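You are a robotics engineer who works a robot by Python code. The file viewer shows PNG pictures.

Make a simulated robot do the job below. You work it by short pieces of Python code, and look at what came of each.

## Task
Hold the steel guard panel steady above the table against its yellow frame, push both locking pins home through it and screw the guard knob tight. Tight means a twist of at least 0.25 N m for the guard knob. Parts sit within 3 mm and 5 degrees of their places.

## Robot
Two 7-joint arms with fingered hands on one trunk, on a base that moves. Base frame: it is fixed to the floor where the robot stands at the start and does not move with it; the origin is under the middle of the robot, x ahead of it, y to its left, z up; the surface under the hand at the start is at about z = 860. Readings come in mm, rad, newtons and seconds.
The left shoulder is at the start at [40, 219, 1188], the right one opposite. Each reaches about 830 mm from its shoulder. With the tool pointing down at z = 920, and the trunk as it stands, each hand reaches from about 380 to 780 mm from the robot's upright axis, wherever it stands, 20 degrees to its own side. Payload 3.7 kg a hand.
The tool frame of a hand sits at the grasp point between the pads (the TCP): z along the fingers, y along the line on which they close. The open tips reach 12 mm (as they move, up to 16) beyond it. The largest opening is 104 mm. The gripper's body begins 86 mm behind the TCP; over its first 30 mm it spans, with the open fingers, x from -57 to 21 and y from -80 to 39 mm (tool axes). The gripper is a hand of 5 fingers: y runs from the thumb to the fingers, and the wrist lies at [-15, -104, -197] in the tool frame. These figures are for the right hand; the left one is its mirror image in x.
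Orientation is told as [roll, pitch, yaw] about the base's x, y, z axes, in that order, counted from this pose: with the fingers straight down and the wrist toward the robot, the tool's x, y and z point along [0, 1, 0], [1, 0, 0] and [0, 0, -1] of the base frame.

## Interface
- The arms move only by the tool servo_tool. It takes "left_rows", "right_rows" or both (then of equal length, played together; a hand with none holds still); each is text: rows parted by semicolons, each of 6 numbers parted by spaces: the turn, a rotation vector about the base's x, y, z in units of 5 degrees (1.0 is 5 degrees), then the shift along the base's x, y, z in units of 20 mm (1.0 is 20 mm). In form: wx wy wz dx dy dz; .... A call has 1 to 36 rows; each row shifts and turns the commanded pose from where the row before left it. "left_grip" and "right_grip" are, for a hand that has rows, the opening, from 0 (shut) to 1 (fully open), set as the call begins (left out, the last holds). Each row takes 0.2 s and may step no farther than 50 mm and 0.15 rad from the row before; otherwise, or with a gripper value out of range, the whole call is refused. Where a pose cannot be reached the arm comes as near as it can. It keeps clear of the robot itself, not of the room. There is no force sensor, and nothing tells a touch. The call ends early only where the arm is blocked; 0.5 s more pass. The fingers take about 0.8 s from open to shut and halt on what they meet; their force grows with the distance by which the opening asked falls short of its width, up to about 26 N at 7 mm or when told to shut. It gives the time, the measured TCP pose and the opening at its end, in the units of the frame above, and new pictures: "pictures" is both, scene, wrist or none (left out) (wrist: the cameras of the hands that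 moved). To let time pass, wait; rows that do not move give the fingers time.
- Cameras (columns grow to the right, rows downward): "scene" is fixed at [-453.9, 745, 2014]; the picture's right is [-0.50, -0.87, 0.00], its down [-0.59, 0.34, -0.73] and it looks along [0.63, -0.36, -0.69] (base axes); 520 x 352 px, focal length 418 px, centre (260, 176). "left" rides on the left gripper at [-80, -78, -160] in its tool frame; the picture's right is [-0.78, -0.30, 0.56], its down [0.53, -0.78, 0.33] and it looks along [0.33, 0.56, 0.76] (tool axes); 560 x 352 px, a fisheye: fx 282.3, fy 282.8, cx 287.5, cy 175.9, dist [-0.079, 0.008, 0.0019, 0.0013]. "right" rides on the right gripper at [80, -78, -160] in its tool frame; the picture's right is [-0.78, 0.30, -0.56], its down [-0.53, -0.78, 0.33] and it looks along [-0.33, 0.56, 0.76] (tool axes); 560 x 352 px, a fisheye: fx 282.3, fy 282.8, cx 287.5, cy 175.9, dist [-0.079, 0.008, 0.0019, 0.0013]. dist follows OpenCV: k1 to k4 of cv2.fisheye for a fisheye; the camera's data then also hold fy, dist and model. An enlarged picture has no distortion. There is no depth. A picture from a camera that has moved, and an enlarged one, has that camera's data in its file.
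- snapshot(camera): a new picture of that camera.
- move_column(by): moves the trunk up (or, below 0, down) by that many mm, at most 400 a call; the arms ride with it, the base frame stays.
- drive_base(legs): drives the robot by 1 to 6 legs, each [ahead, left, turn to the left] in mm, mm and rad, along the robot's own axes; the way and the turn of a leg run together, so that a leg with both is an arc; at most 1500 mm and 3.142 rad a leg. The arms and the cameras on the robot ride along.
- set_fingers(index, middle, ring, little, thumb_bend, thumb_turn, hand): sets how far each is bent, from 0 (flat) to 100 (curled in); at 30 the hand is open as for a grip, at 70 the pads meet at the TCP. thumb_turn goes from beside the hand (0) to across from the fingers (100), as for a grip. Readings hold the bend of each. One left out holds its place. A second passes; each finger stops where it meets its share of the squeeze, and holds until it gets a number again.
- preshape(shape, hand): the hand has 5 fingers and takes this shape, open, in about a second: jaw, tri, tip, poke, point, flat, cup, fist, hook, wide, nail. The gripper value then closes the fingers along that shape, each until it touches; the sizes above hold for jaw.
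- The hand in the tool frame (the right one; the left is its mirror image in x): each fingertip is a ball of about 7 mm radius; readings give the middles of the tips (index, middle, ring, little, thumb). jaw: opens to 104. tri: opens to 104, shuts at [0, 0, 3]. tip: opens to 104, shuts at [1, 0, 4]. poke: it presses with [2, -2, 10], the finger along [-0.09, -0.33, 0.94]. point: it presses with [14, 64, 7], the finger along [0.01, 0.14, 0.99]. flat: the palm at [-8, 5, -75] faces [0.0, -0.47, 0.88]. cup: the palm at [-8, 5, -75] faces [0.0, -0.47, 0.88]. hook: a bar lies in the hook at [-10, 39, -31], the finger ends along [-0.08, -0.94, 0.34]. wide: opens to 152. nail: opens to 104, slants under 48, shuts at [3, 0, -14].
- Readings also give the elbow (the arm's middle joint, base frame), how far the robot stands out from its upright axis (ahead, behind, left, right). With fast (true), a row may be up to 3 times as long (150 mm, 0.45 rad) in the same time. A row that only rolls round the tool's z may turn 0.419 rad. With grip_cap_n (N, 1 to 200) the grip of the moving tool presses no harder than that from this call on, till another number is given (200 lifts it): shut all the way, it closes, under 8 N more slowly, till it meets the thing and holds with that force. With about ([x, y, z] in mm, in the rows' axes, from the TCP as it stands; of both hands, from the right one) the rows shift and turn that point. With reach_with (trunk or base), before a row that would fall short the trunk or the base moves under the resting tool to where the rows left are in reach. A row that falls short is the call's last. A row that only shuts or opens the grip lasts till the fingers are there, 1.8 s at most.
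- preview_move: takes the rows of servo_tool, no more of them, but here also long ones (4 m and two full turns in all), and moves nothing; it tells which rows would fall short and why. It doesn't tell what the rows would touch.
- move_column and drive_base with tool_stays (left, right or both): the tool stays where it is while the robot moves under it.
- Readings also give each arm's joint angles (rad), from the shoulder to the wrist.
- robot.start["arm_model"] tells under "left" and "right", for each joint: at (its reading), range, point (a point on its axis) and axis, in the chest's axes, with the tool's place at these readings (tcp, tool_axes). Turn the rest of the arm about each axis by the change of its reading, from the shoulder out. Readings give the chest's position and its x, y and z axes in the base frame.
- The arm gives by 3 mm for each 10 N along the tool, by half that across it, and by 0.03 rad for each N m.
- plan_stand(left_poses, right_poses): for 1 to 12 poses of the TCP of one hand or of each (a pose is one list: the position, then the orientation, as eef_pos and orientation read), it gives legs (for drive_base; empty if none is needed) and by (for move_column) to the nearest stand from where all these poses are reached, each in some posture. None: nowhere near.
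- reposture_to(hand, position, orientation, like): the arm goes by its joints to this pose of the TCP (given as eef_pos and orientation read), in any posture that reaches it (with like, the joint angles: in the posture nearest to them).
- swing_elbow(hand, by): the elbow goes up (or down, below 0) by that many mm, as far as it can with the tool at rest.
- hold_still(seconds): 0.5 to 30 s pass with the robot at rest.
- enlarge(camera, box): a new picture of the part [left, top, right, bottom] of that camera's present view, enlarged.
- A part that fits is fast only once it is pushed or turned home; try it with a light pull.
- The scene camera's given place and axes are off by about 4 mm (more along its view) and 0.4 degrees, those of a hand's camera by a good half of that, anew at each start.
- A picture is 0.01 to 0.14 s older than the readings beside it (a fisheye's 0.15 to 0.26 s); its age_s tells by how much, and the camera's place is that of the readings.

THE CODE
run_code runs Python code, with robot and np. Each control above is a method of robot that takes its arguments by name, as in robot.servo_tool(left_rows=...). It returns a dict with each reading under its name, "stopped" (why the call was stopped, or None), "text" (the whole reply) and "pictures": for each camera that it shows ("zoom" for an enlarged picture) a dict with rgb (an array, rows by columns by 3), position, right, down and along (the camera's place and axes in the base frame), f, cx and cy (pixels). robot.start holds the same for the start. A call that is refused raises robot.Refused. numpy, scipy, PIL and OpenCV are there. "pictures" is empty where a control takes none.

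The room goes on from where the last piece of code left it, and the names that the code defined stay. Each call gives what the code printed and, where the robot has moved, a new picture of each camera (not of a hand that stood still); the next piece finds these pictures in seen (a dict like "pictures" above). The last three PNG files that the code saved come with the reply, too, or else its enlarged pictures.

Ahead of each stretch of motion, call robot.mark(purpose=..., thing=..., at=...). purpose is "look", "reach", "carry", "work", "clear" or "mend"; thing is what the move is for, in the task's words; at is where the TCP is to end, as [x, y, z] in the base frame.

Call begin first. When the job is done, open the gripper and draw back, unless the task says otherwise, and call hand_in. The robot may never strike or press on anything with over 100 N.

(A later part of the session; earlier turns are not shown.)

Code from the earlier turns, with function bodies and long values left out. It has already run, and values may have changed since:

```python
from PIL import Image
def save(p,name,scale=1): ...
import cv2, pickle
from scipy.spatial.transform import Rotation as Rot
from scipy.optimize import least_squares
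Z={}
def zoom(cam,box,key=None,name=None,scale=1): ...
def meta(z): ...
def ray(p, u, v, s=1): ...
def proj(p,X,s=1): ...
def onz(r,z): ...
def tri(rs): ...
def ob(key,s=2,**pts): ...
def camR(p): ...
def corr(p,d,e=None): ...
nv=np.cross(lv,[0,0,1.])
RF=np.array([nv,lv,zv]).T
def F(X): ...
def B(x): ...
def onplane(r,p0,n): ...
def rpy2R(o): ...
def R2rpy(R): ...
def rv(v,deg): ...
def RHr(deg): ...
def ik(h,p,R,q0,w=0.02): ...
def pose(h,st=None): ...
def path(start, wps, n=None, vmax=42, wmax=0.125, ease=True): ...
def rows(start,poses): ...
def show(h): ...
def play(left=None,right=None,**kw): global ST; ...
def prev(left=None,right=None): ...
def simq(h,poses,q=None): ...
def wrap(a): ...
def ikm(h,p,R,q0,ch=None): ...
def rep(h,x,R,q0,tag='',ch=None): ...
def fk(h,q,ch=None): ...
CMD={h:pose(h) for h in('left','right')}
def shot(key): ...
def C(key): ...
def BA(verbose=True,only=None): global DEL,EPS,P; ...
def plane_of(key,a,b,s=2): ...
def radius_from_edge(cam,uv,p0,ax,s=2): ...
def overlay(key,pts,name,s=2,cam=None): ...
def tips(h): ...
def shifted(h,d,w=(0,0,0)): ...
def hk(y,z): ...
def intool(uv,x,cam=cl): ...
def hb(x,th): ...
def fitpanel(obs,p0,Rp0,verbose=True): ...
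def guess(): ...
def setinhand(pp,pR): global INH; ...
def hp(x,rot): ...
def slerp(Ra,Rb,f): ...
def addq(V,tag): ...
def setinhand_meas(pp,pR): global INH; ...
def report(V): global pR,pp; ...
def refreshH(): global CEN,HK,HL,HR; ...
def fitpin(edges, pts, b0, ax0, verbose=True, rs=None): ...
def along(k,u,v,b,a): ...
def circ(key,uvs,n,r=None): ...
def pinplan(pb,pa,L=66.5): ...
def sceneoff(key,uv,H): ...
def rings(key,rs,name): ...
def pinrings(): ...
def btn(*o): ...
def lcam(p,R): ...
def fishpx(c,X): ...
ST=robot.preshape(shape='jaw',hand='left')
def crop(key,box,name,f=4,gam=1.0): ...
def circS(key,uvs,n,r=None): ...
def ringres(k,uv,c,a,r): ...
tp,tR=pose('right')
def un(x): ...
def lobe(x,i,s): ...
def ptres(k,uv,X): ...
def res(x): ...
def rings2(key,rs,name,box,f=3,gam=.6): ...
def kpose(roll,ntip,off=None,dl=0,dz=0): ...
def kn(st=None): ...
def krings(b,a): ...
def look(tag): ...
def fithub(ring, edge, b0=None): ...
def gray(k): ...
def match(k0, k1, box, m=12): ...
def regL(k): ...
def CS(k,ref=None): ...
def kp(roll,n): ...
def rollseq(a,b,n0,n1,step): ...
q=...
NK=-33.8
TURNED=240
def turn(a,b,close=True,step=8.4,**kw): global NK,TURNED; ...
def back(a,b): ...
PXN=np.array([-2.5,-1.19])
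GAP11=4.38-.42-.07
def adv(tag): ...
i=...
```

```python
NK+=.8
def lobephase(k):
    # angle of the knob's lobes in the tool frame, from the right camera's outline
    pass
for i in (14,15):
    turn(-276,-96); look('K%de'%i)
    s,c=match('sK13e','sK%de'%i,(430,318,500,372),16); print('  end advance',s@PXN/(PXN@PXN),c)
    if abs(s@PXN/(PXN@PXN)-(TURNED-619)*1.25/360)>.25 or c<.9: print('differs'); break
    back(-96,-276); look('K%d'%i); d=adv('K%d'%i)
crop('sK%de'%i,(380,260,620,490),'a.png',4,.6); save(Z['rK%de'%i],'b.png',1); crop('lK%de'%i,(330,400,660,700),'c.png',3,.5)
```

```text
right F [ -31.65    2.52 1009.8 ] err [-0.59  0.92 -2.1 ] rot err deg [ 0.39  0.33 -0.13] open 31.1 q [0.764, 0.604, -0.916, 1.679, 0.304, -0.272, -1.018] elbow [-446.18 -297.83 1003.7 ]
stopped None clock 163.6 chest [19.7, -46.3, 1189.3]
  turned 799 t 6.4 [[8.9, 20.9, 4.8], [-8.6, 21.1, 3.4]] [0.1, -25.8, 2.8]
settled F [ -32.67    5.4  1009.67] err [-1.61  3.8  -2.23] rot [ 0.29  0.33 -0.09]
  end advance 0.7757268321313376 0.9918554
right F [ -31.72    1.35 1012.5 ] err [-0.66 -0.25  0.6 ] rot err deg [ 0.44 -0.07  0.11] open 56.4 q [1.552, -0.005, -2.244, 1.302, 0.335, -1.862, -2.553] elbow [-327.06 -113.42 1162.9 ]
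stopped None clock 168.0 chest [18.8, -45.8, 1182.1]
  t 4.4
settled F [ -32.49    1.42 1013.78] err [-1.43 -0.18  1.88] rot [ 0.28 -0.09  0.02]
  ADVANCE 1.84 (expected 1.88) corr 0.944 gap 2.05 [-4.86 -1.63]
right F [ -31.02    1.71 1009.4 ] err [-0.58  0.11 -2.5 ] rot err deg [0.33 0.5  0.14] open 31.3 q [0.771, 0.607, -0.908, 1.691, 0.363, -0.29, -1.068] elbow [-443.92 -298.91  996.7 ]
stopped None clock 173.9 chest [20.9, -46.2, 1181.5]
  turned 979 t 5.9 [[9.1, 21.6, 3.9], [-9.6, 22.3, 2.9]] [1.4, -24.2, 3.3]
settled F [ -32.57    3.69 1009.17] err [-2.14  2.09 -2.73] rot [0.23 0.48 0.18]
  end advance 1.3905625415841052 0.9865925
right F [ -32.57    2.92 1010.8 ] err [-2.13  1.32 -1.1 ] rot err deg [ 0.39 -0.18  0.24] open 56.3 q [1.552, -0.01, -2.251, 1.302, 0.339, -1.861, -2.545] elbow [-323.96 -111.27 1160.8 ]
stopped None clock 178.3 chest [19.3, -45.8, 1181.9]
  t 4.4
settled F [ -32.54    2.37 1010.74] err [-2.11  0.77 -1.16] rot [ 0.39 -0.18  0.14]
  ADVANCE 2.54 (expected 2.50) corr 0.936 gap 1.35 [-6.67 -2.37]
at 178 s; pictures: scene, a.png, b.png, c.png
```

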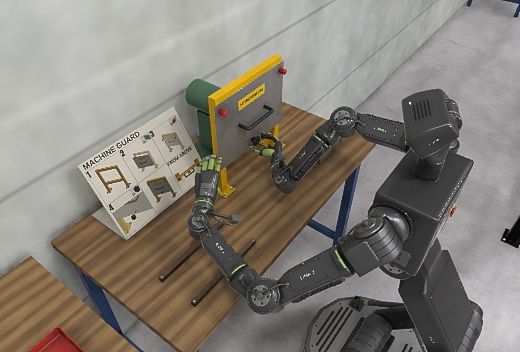

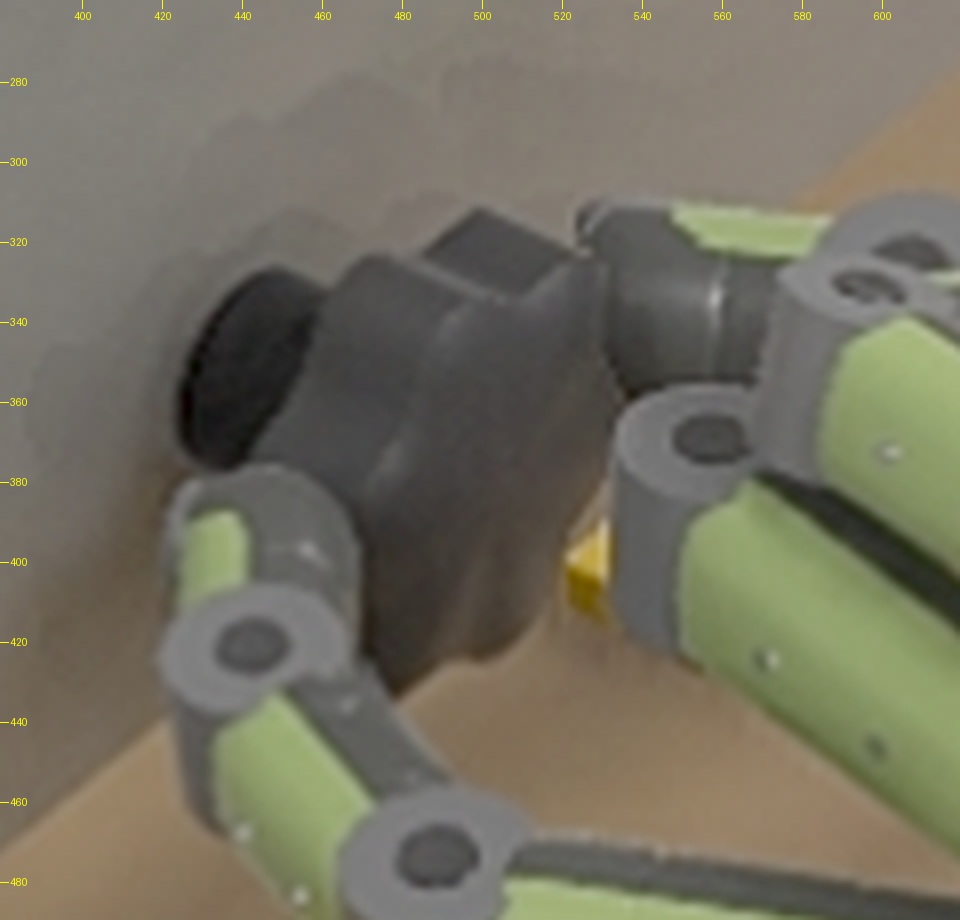

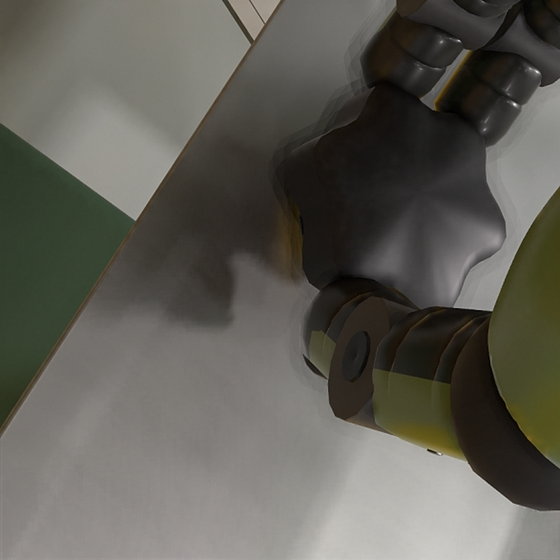

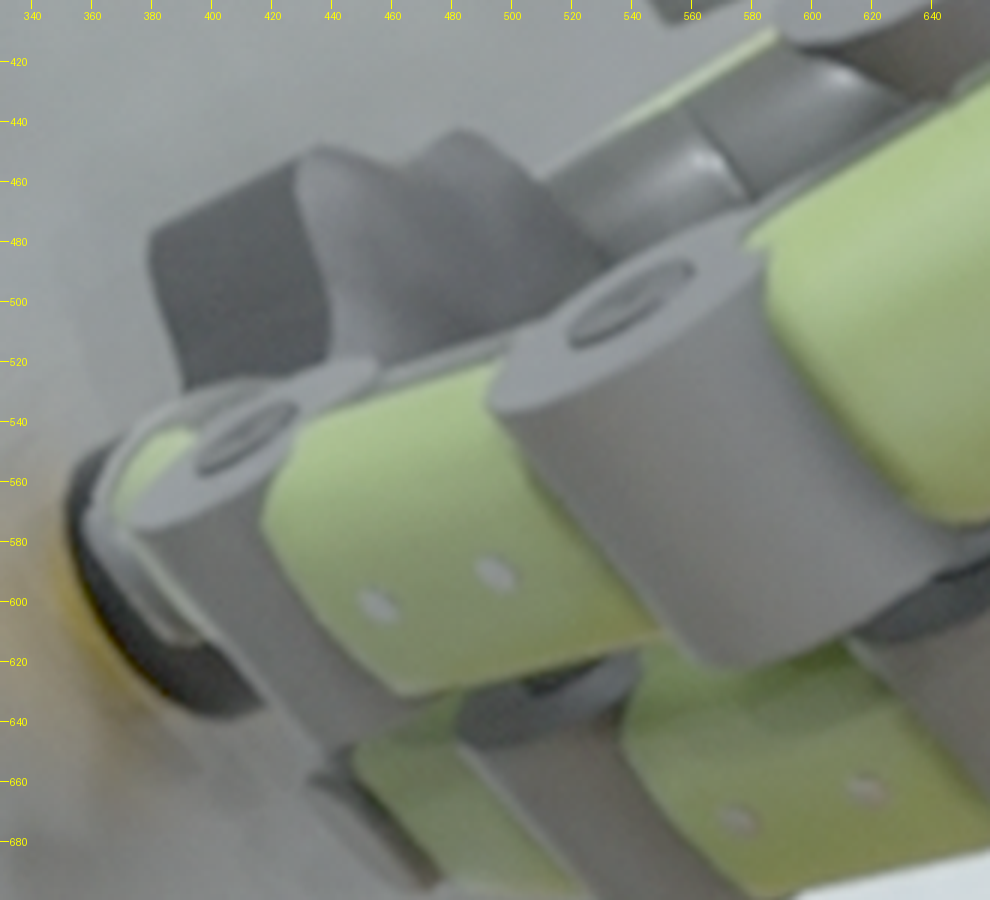

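```python
NK=-32.9; CMD['right']=kp(-276,NK)
NK=-30.2
robot.mark(purpose='work',thing='guard knob',at=kp(-276,NK)[0].tolist())
play(right=[kp(-276,NK)])
def turn(a,b,close=True,step=8.4,**kw):
    global TURNED
    Rp=([CMD['right']] if close else [])+rollseq(a,b,NK,NK,step); TURNED+=b-a
    robot.mark(purpose='work',thing='guard knob',at=Rp[-1][0].tolist()); c0=ST['clock']
    play(right=Rp,right_grip=0,**kw); print('  turned',TURNED,'t',round(ST['clock']-c0,1),ST['right_fingertips'][:2],ST['right_fingertips'][4])
    assert ST['stopped'] is None
turn(-276,-96,grip_cap_n=16); i=16; look('K%de'%i)
s,c=match('sK13e','sK%de'%i,(430,318,500,372),16); print('  end advance',s@PXN/(PXN@PXN),c,'expected',(TURNED-619)*1.25/360)
crop('sK%de'%i,(380,260,620,490),'a.png',4,.6); save(Z['rK%de'%i],'b.png',1); crop('lK%de'%i,(330,400,660,700),'c.png',3,.5)
```

```text
right F [ -28.6     1.75 1011.7 ] err [ 1.6   0.15 -0.2 ] rot err deg [ 0.79 -0.12  0.29] open 56.3 q [1.548, -0.01, -2.25, 1.286, 0.339, -1.848, -2.546] elbow [-323.96 -111.27 1160.8 ]
stopped None clock 179.0 chest [19.3, -45.8, 1181.9]
right F [ -28.17    2.   1009.5 ] err [ 2.03  0.4  -2.4 ] rot err deg [ 0.44  0.39 -0.08] open 29.0 q [0.78, 0.604, -0.915, 1.679, 0.346, -0.279, -1.047] elbow [-443.99 -298.56  999.8 ]
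stopped None clock 185.5 chest [20.0, -46.9, 1181.2]
  turned 1159 t 6.5 [[8.7, 20.9, 3.9], [-8.7, 22.5, 4.4]] [0.3, -23.7, 2.5]
settled F [ -29.09    3.73 1010.24] err [ 1.11  2.13 -1.66] rot [ 0.51  0.28 -0.01]
  end advance 1.9832773354414774 0.99056184 expected 1.875
at 186 s; pictures: scene, right, a.png, b.png, c.png
```

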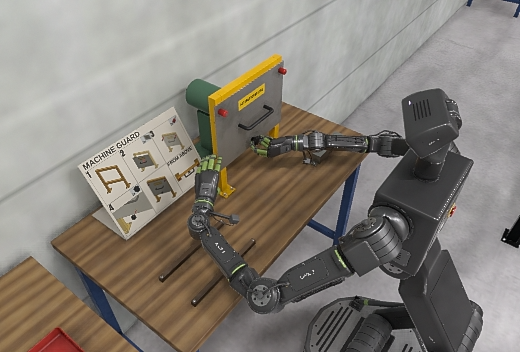

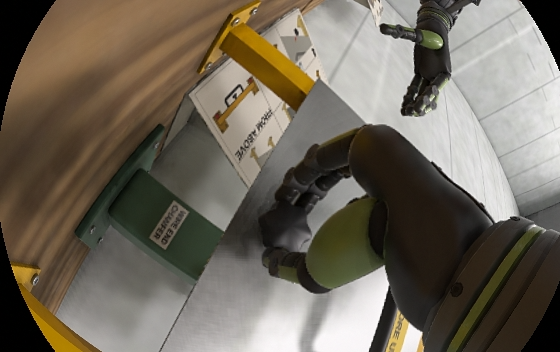

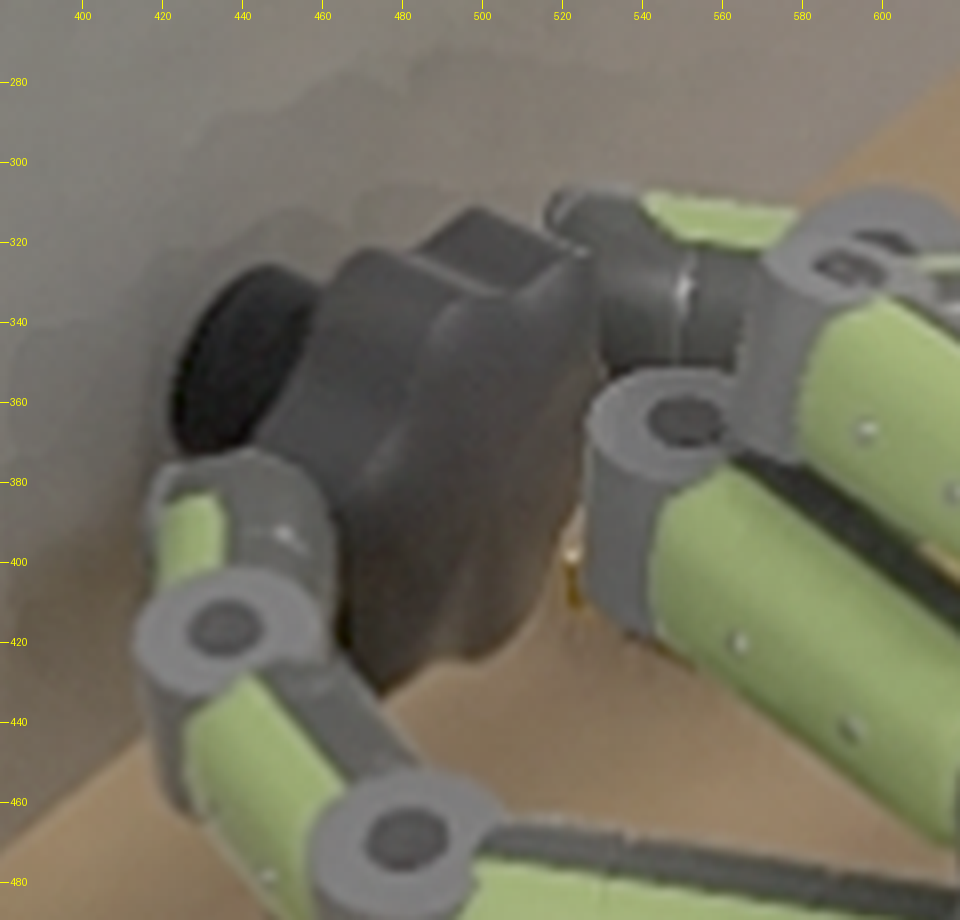

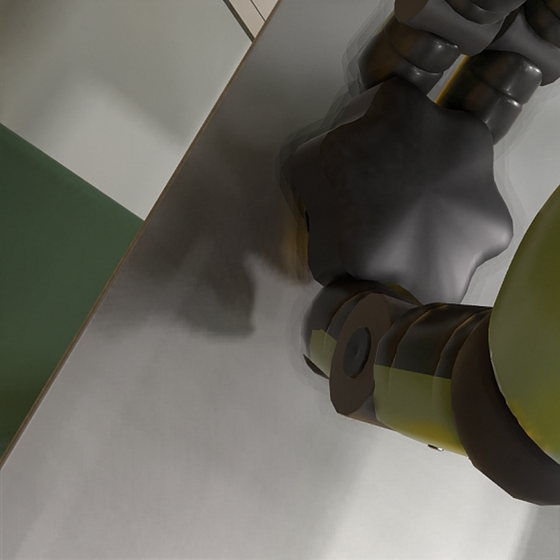

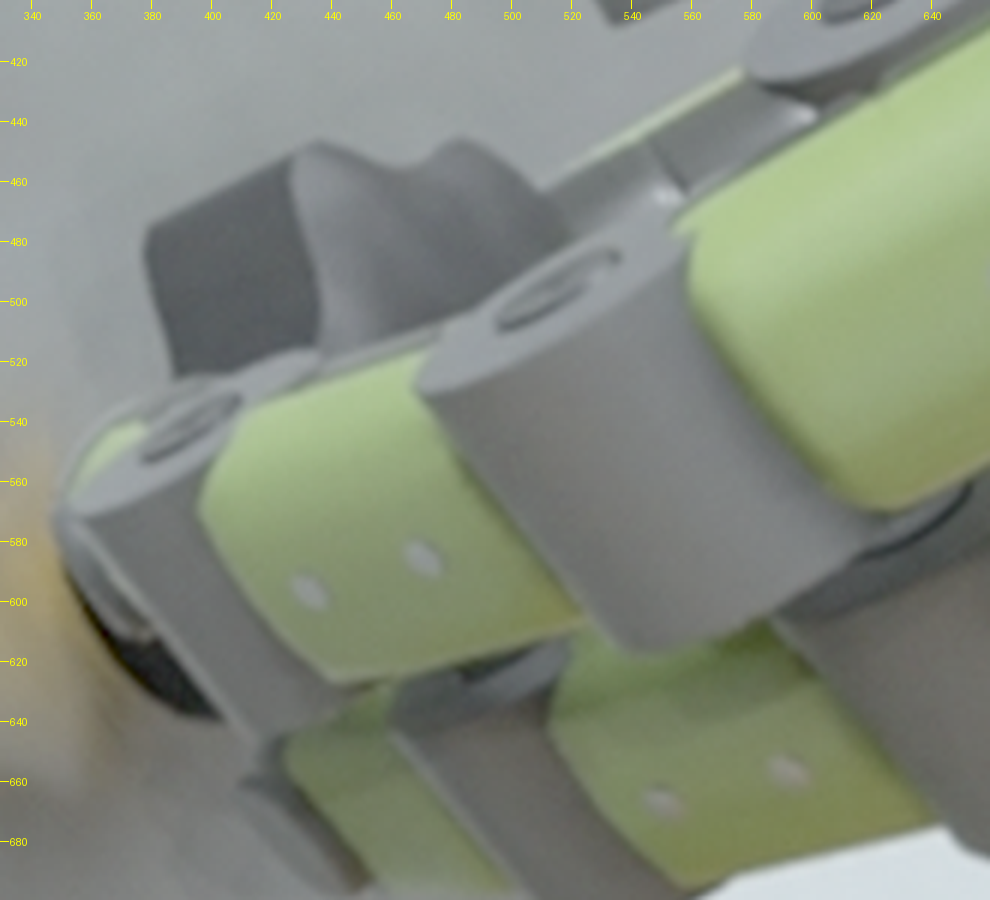

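```python
def phase(k):
    # lobe phase (deg) and centre of the knob's top in the tool frame, by fitting its outline in the right camera
    c=Z[k]; c0=C('rK4'); g=cv2.GaussianBlur(gray(k),(0,0),.8); g=np.log(g+8)
    gx=cv2.Sobel(g,cv2.CV_32F,1,0); gy=cv2.Sobel(g,cv2.CV_32F,0,1); mag=np.hypot(gx,gy)
    from scipy.ndimage import map_coordinates
    t=np.radians(np.r_[np.arange(-10,215,3)])
    def score(x):
        r=18.0+1.75*np.cos(6*(t-np.radians(x[2])))
        X=tp+(tR@np.array([x[0]+r*np.cos(t),x[1]+r*np.sin(t),np.full(len(t),-1.)])).T
        d=X-c0['position']; z=d@c0['along']; u=c0['cx']+c0['f']*(d@c0['right'])/z; v=c0['cy']+c0['f']*(d@c0['down'])/z
        return np.minimum(map_coordinates(mag,[v-.5,u-.5],order=1),.6).mean()
    best=max(((score([a,b,p]),a,b,p) for a in np.arange(-4,4.1,.5) for b in np.arange(-4,4.1,.5) for p in range(-30,30,3)))
    from scipy.optimize import minimize
    s=minimize(lambda x:-score(x),best[1:],method='Nelder-Mead',options=dict(initial_simplex=np.array(best[1:])+np.r_[[[0,0,0]],np.diag([.4,.4,2])]))
    return s.x.round(1),round(-s.fun,2)
for k in ('rK4','rK8','rK9','rK11','rK13e','rK15e','rK16e'): print(k,phase(k))
back(-96,-276); look('K16'); adv('K16'); print(phase('rK16'))
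turn(-276,-216,grip_cap_n=20); look('K17a'); print(phase('rK17a'))
save(Z['rK17a'],'b.png',1); crop('sK16',(380,260,620,490),'a.png',4,.6); crop('lK17a',(330,400,660,700),'c.png',3,.5)
```

```text
rK4 (array([-1. , -2.1, -1. ]), np.float64(0.55))
rK8 (array([0.6, 0.3, 0.3]), np.float64(0.52))
rK9 (array([ 1.2, -0.4, -1.9]), np.float64(0.53))
rK11 (array([ 0.5, -0.8, -2.6]), np.float64(0.55))
rK13e (array([ 2.3, -1.4, -5.2]), np.float64(0.55))
rK15e (array([ 2. , -1.3, -7.9]), np.float64(0.54))
rK16e (array([ 0.7, -0.1, -5.9]), np.float64(0.59))
right F [ -29.26    2.25 1010.6 ] err [ 0.94  0.65 -1.3 ] rot err deg [ 0.56 -0.01  0.39] open 56.5 q [1.559, -0.014, -2.264, 1.293, 0.353, -1.845, -2.538] elbow [-321.57 -110.78 1166.7 ]
stopped None clock 189.8 chest [19.6, -44.9, 1182.0]
  t 4.3
settled F [ -30.67    3.38 1011.62] err [-0.47  1.78 -0.28] rot [0.47 0.01 0.38]
  ADVANCE 3.20 (expected 3.12) corr 0.933 gap 0.69 [-8.28 -3.18]
(array([ 0.8, -0.9, -8. ]), np.float64(0.57))
right F [ -29.29    1.94 1010.4 ] err [ 0.91  0.34 -1.5 ] rot err deg [ 0.72 -0.11 -0.21] open 27.9 q [1.504, 0.253, -1.799, 1.522, 0.468, -1.553, -2.019] elbow [-331.52 -193.5  1162.  ]
stopped None clock 193.4 chest [20.6, -46.1, 1185.8]
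  turned 1219 t 3.6 [[9.4, 21.4, 4.2], [-8.7, 22.2, 5.1]] [0.2, -24.3, 2.8]
settled F [ -30.79    1.9  1009.44] err [-0.59  0.3  -2.46] rot [ 0.49  0.06 -0.25]
(array([ 1.1, -1.2, -7.5]), np.float64(0.5))
at 193 s; pictures: scene, right, b.png, a.png, c.png
```

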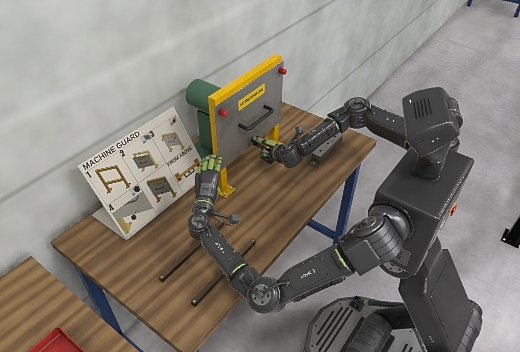

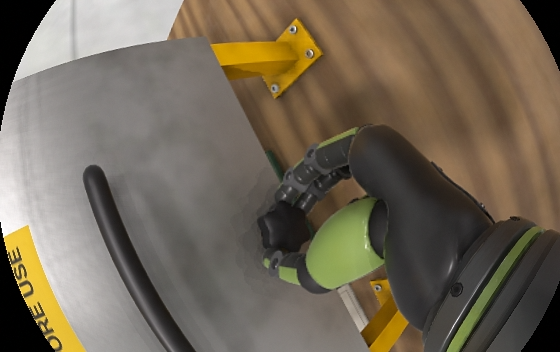

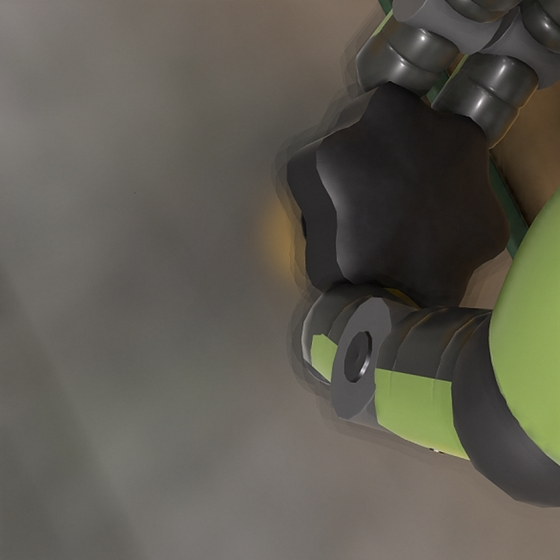

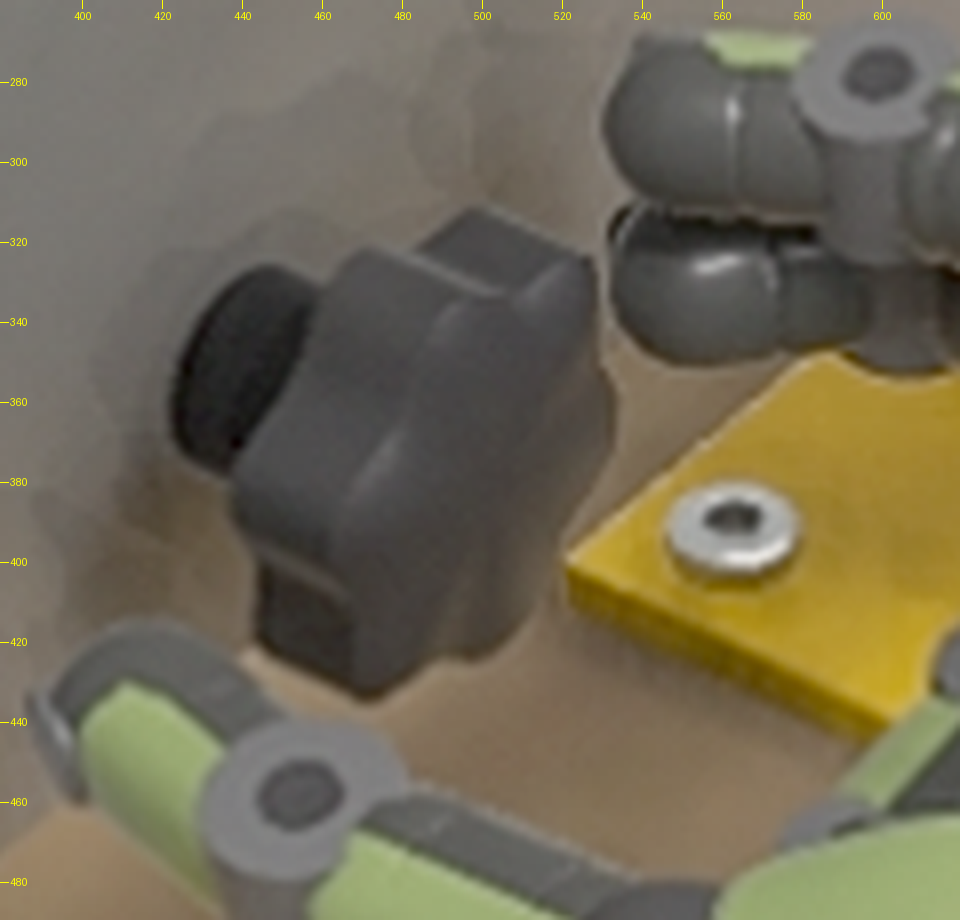

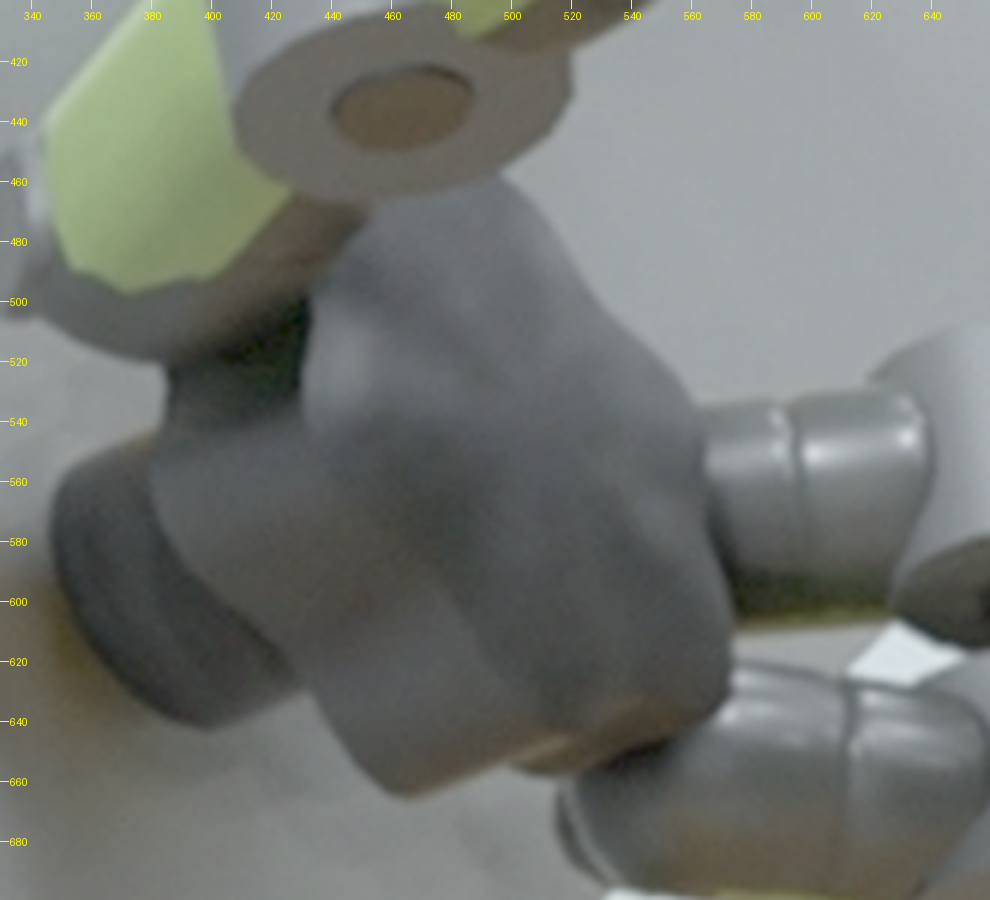

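```python
ROLL=-216
for tag in ('K17b','K17c'):
    turn(ROLL,ROLL+60,close=False); ROLL+=60
    p,R=look(tag); ph=phase('r'+tag); re=(np.degrees(Rot.from_matrix(R@CMD['right'][1].T).as_rotvec())@RF)[0]; print(ph,re)
    if ph[0][2]<-11 or ph[0][2]>5 or re<.05: break
save(Z['r'+tag],'b.png',1); crop('s'+tag,(380,260,620,490),'a.png',4,.6); crop('l'+tag,(330,400,660,700),'c.png',3,.5)
```

```text
right F [ -28.76    2.15 1010.2 ] err [ 1.44  0.55 -1.7 ] rot err deg [0.51 0.21 0.07] open 28.9 q [1.281, 0.564, -1.415, 1.71, 0.506, -0.981, -1.553] elbow [-375.19 -287.49 1110.6 ]
stopped None clock 196.5 chest [20.5, -46.1, 1185.8]
  turned 1279 t 3.1 [[9.4, 21.4, 4.2], [-9.0, 21.9, 4.6]] [0.8, -23.7, 3.1]
settled F [ -29.66    2.38 1009.19] err [ 0.54  0.78 -2.71] rot [0.57 0.31 0.22]
(array([ 1.5, -0.8, -6.1]), np.float64(0.59)) 0.5667478600497495
right F [ -28.15    2.54 1009.5 ] err [ 2.05  0.94 -2.4 ] rot err deg [ 0.39  0.1  -0.05] open 29.3 q [0.777, 0.604, -0.918, 1.674, 0.33, -0.269, -1.038] elbow [-444.21 -297.05 1003.8 ]
stopped None clock 198.9 chest [20.8, -45.6, 1185.8]
  turned 1339 t 2.4 [[9.4, 21.4, 4.2], [-8.7, 21.5, 3.8]] [1.9, -24.2, 2.7]
settled F [ -30.21    4.72 1010.58] err [-0.01  3.12 -1.32] rot [0.32 0.13 0.05]
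(array([ 2.4, -0.9, -5.8]), np.float64(0.58)) 0.3167393746225199
at 199 s; pictures: scene, right, b.png, a.png, c.png
```

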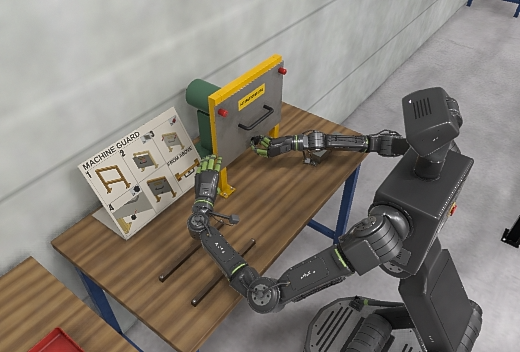

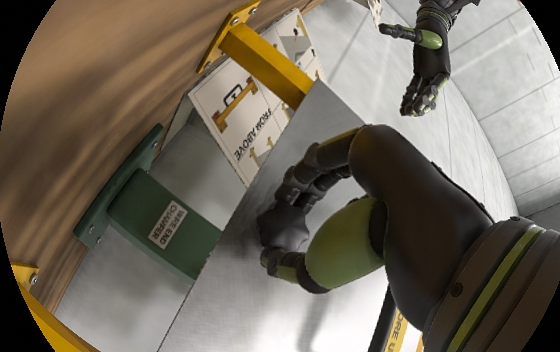

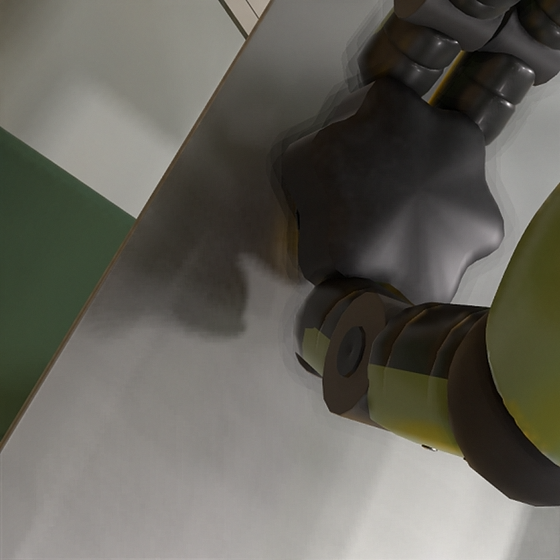

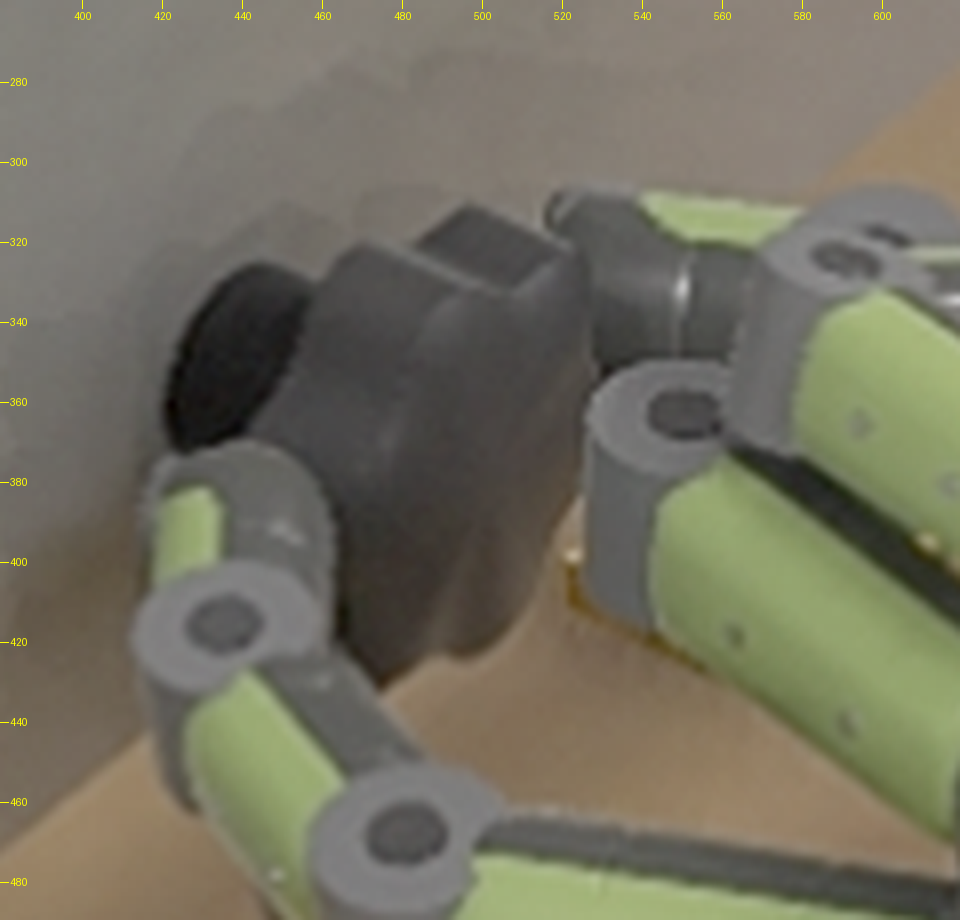

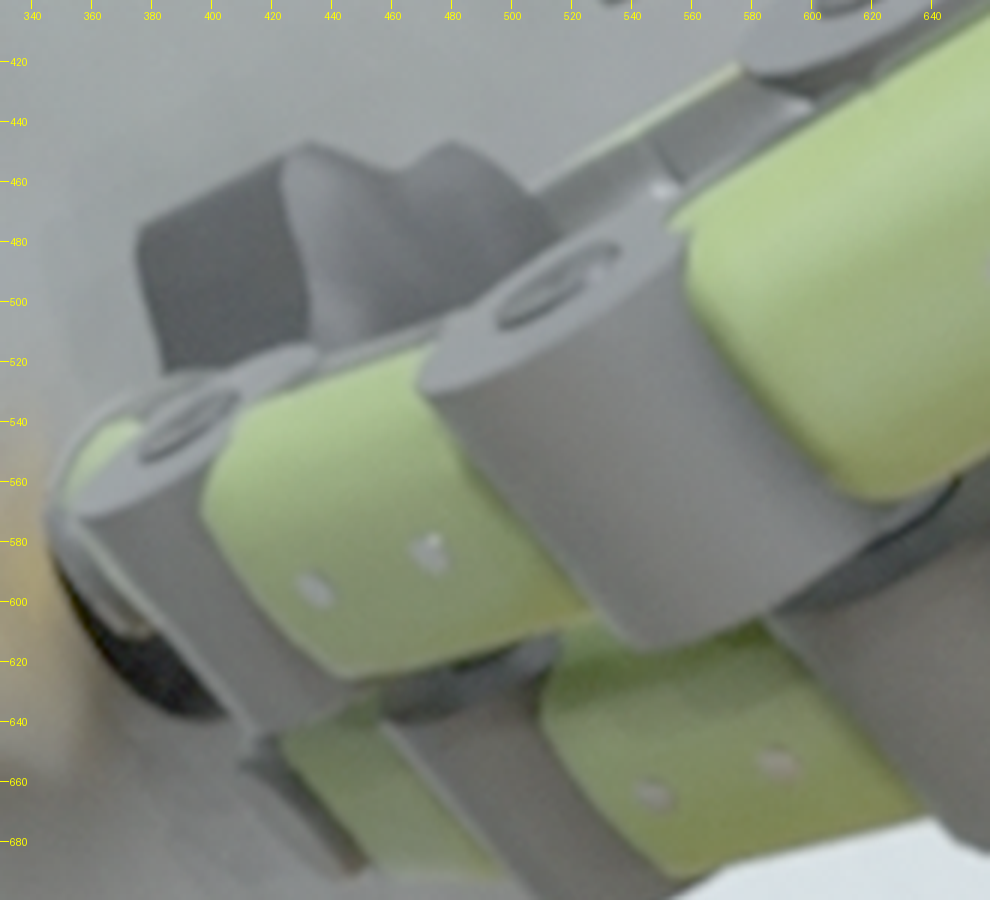

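```python
s,c=match('sK13e','sK17c',(430,318,500,372),16); print('  end advance',s@PXN/(PXN@PXN),c,'expected',(TURNED-619)*1.25/360)
NK=-29.2
Rp=[CMD['right'],kp(-96,NK)]+rollseq(-96,-276,NK,NK,15)
robot.mark(purpose='work',thing='guard knob',at=Rp[-1][0].tolist())
play(right=Rp,right_grip=.54); look('K17'); adv('K17'); print(phase('rK17'))
ROLL=-276
for j,tag in enumerate(('K18a','K18b','K18c')):
    turn(ROLL,ROLL+60,close=(j==0),grip_cap_n=24); ROLL+=60
    p,R=look(tag); ph=phase('r'+tag); re=(np.degrees(Rot.from_matrix(R@CMD['right'][1].T).as_rotvec())@RF)[0]; print(ph,re)
    if ph[0][2]<-10.5 or ph[0][2]>2 or re<.1: break
save(Z['r'+tag],'b.png',1); crop('s'+tag,(380,260,620,490),'a.png',4,.6); crop('l'+tag,(330,400,660,700),'c.png',3,.5)
```

```text
end advance 2.5490366336656978 0.98604614 expected 2.5
right F [ -28.59    2.29 1011.3 ] err [ 0.61  0.69 -0.6 ] rot err deg [0.1 0.1 0.1] open 56.5 q [1.527, -0.005, -2.229, 1.274, 0.309, -1.855, -2.573] elbow [-325.58 -111.99 1160.5 ]
stopped None clock 203.5 chest [19.4, -45.3, 1185.9]
settled F [ -30.45    2.69 1013.49] err [-1.25  1.09  1.59] rot [ 0.13  0.12 -0.15]
  ADVANCE 3.78 (expected 3.75) corr 0.930 gap 0.11 [-9.72 -3.92]
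(array([-1.7, -0.9, -5.4]), np.float64(0.57))
right F [ -27.62    1.   1011.2 ] err [ 1.58 -0.6  -0.7 ] rot err deg [0.55 0.13 0.11] open 27.9 q [1.468, 0.262, -1.744, 1.515, 0.431, -1.562, -2.066] elbow [-333.54 -194.15 1151.8 ]
stopped None clock 206.8 chest [20.4, -47.2, 1187.0]
  turned 1399 t 3.3 [[8.6, 20.8, 3.6], [-10.2, 23.4, 3.6]] [1.0, -23.0, 3.2]
settled F [ -28.53    0.28 1010.71] err [ 0.67 -1.32 -1.19] rot [0.66 0.2  0.04]
(array([-1. ,  0.1, -5.1]), np.float64(0.53)) 0.6646736004009516
right F [ -27.71   -0.48 1009.8 ] err [ 1.49 -2.08 -2.1 ] rot err deg [0.22 0.49 0.02] open 27.6 q [1.26, 0.56, -1.375, 1.707, 0.515, -0.998, -1.593] elbow [-375.57 -282.31 1100.8 ]
stopped None clock 208.9 chest [20.8, -46.5, 1183.0]
  turned 1459 t 2.1 [[8.6, 20.8, 3.6], [-8.5, 23.4, 4.0]] [-0.1, -23.1, 2.9]
settled F [ -27.84    1.26 1007.49] err [ 1.36 -0.34 -4.41] rot [ 0.22  0.58 -0.06]
(array([-1.4,  0.5, -7.8]), np.float64(0.58)) 0.22077283943547343
right F [ -27.16    0.81 1006.6 ] err [ 2.04 -0.79 -5.3 ] rot err deg [-0.13  0.84  0.04] open 26.7 q [0.778, 0.604, -0.913, 1.672, 0.386, -0.283, -1.091] elbow [-443.02 -299.09 1002.8 ]
stopped None clock 211.2 chest [21.5, -46.4, 1183.6]
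  turned 1519 t 2.3 [[9.0, 19.7, 4.4], [-8.6, 23.3, 3.9]] [-1.8, -23.2, 3.2]
settled F [ -27.26    3.33 1006.55] err [ 1.94  1.73 -5.35] rot [-0.13  0.93  0.1 ]
(array([ -2.2,   0.4, -13.6]), np.float64(0.58)) -0.128008579681377
at 211 s; pictures: scene, right, b.png, a.png, c.png
```

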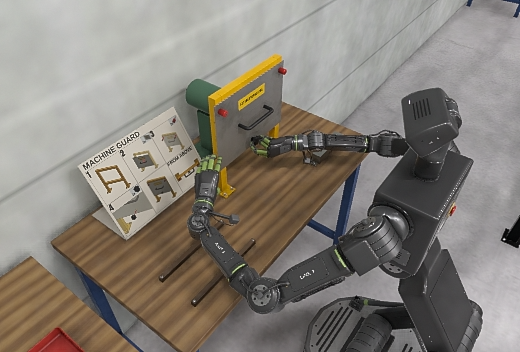

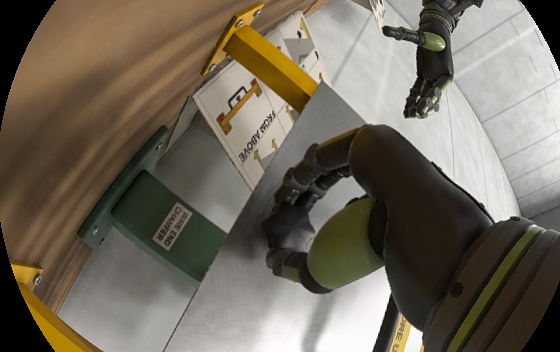

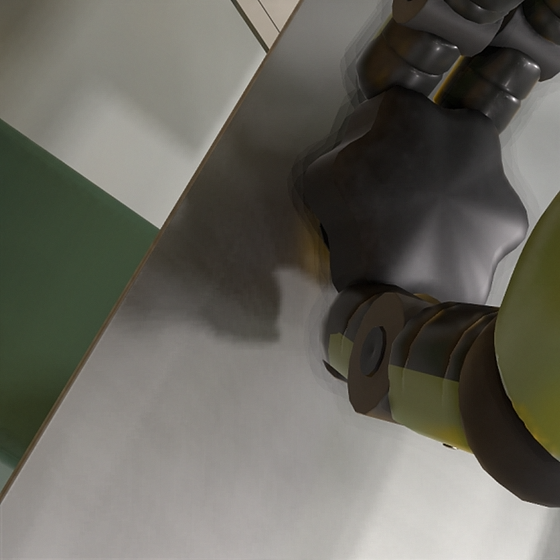

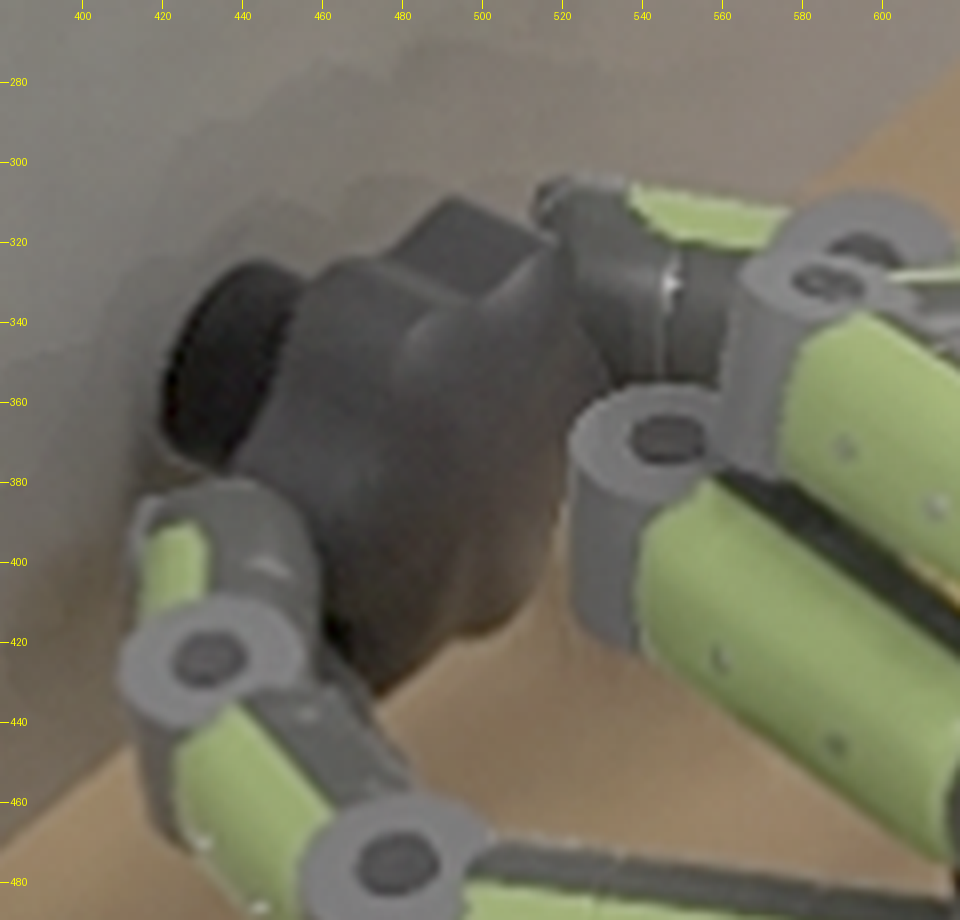

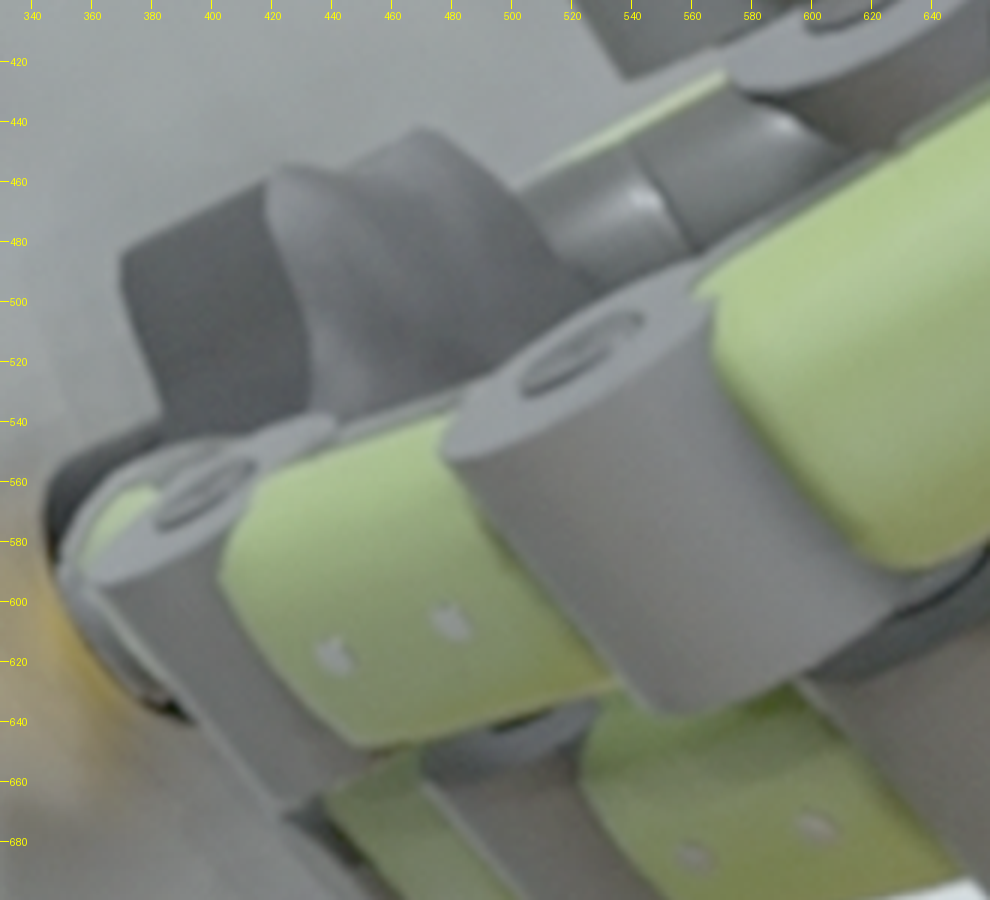

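```python
zoom('right',[0,0,560,352],'rF1')
robot.mark(purpose='work',thing='guard knob',at=CMD['right'][0].tolist())
play(right=[CMD['right']],right_grip=.54); look('K18r'); zoom('right',[0,0,560,352],'rF2'); print(phase('rK18r'))
def relpose(k0,k1,show=None):
    # camera motion between two pictures from the still background, with depths from the known planes
    g0=gray(k0).astype(np.uint8); g1=gray(k1).astype(np.uint8); c=C(k0)
    m=np.full(g0.shape,255,np.uint8); cv2.fillPoly(m,[np.array([[260,270],[300,235],[380,255],[450,320],[560,290],[560,560],[380,560],[350,385],[255,350]])],0)
    p0=cv2.goodFeaturesToTrack(g0,400,.005,6,mask=m); p1,st,_=cv2.calcOpticalFlowPyrLK(g0,g1,p0,None,winSize=(15,15),maxLevel=3)
    p0=p0[st[:,0]==1,0]; p1=p1[st[:,0]==1,0]; X=[]
    for u,v in p0:
        o,d=ray(c,u+.5,v+.5); ts=[1500.]
        t=((B([-5.5,0,0])-o)@nv)/(d@nv); x=F(o+t*d)
        if t>0 and abs(x[1]-4)<203 and 985<x[2]<1255: ts.append(t)
        t=(860-o[2])/d[2]; x=F(o+t*d)
        if t>0 and x[0]>-335 and x[0]<400: ts.append(t)
        t=((B([400,0,0])-o)@nv)/(d@nv)
        if t>0: ts.append(t)
        X.append(o+min(ts)*d)
    X=np.array(X); tp0=B([-28,2,1011]); Rc=camR(c)
    def res(x):
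        D=Rot.from_rotvec(RF@x[:3]).as_matrix(); pos=tp0+D@(c['position']-tp0)+RF@x[3:]; q=(X-pos)@(D@Rc)
        return (np.c_[c['cx']+c['f']*q[:,0]/q[:,2],c['cy']+c['f']*q[:,1]/q[:,2]]-.5-p1).ravel()
    s=least_squares(res,np.zeros(6),loss='cauchy',f_scale=.15,x_scale=[.005]*3+[1]*3)
    print('rot deg',np.degrees(s.x[:3]),'shift',s.x[3:],'n',len(X),'med res',np.median(np.abs(s.fun)).round(2)); return s.x
relpose('rF1','rF2')
Image.fromarray(np.concatenate([Z['rF1']['rgb'],Z['rF2']['rgb']],1)).save('a.png'); crop('sK18r',(380,260,620,490),'b.png',4,.6)
```

```text
right F [ -28.3     1.95 1011.1 ] err [ 0.9   0.35 -0.8 ] rot err deg [0.38 0.22 0.05] open 56.0 q [0.775, 0.599, -0.906, 1.67, 0.38, -0.276, -1.091] elbow [-443.57 -297.33 1000.8 ]
stopped None clock 215.0 chest [20.1, -47.4, 1183.8]
settled F [ -29.28    4.27 1012.14] err [-0.08  2.67  0.24] rot [0.36 0.17 0.15]
(array([  3.1,   0. , -12.3]), np.float64(0.58))
rot deg [ 0.49 -0.43  0.01] shift [-1.19  0.21  3.86] n 398 med res 0.2
at 215 s; pictures: scene, right, a.png, b.png
```

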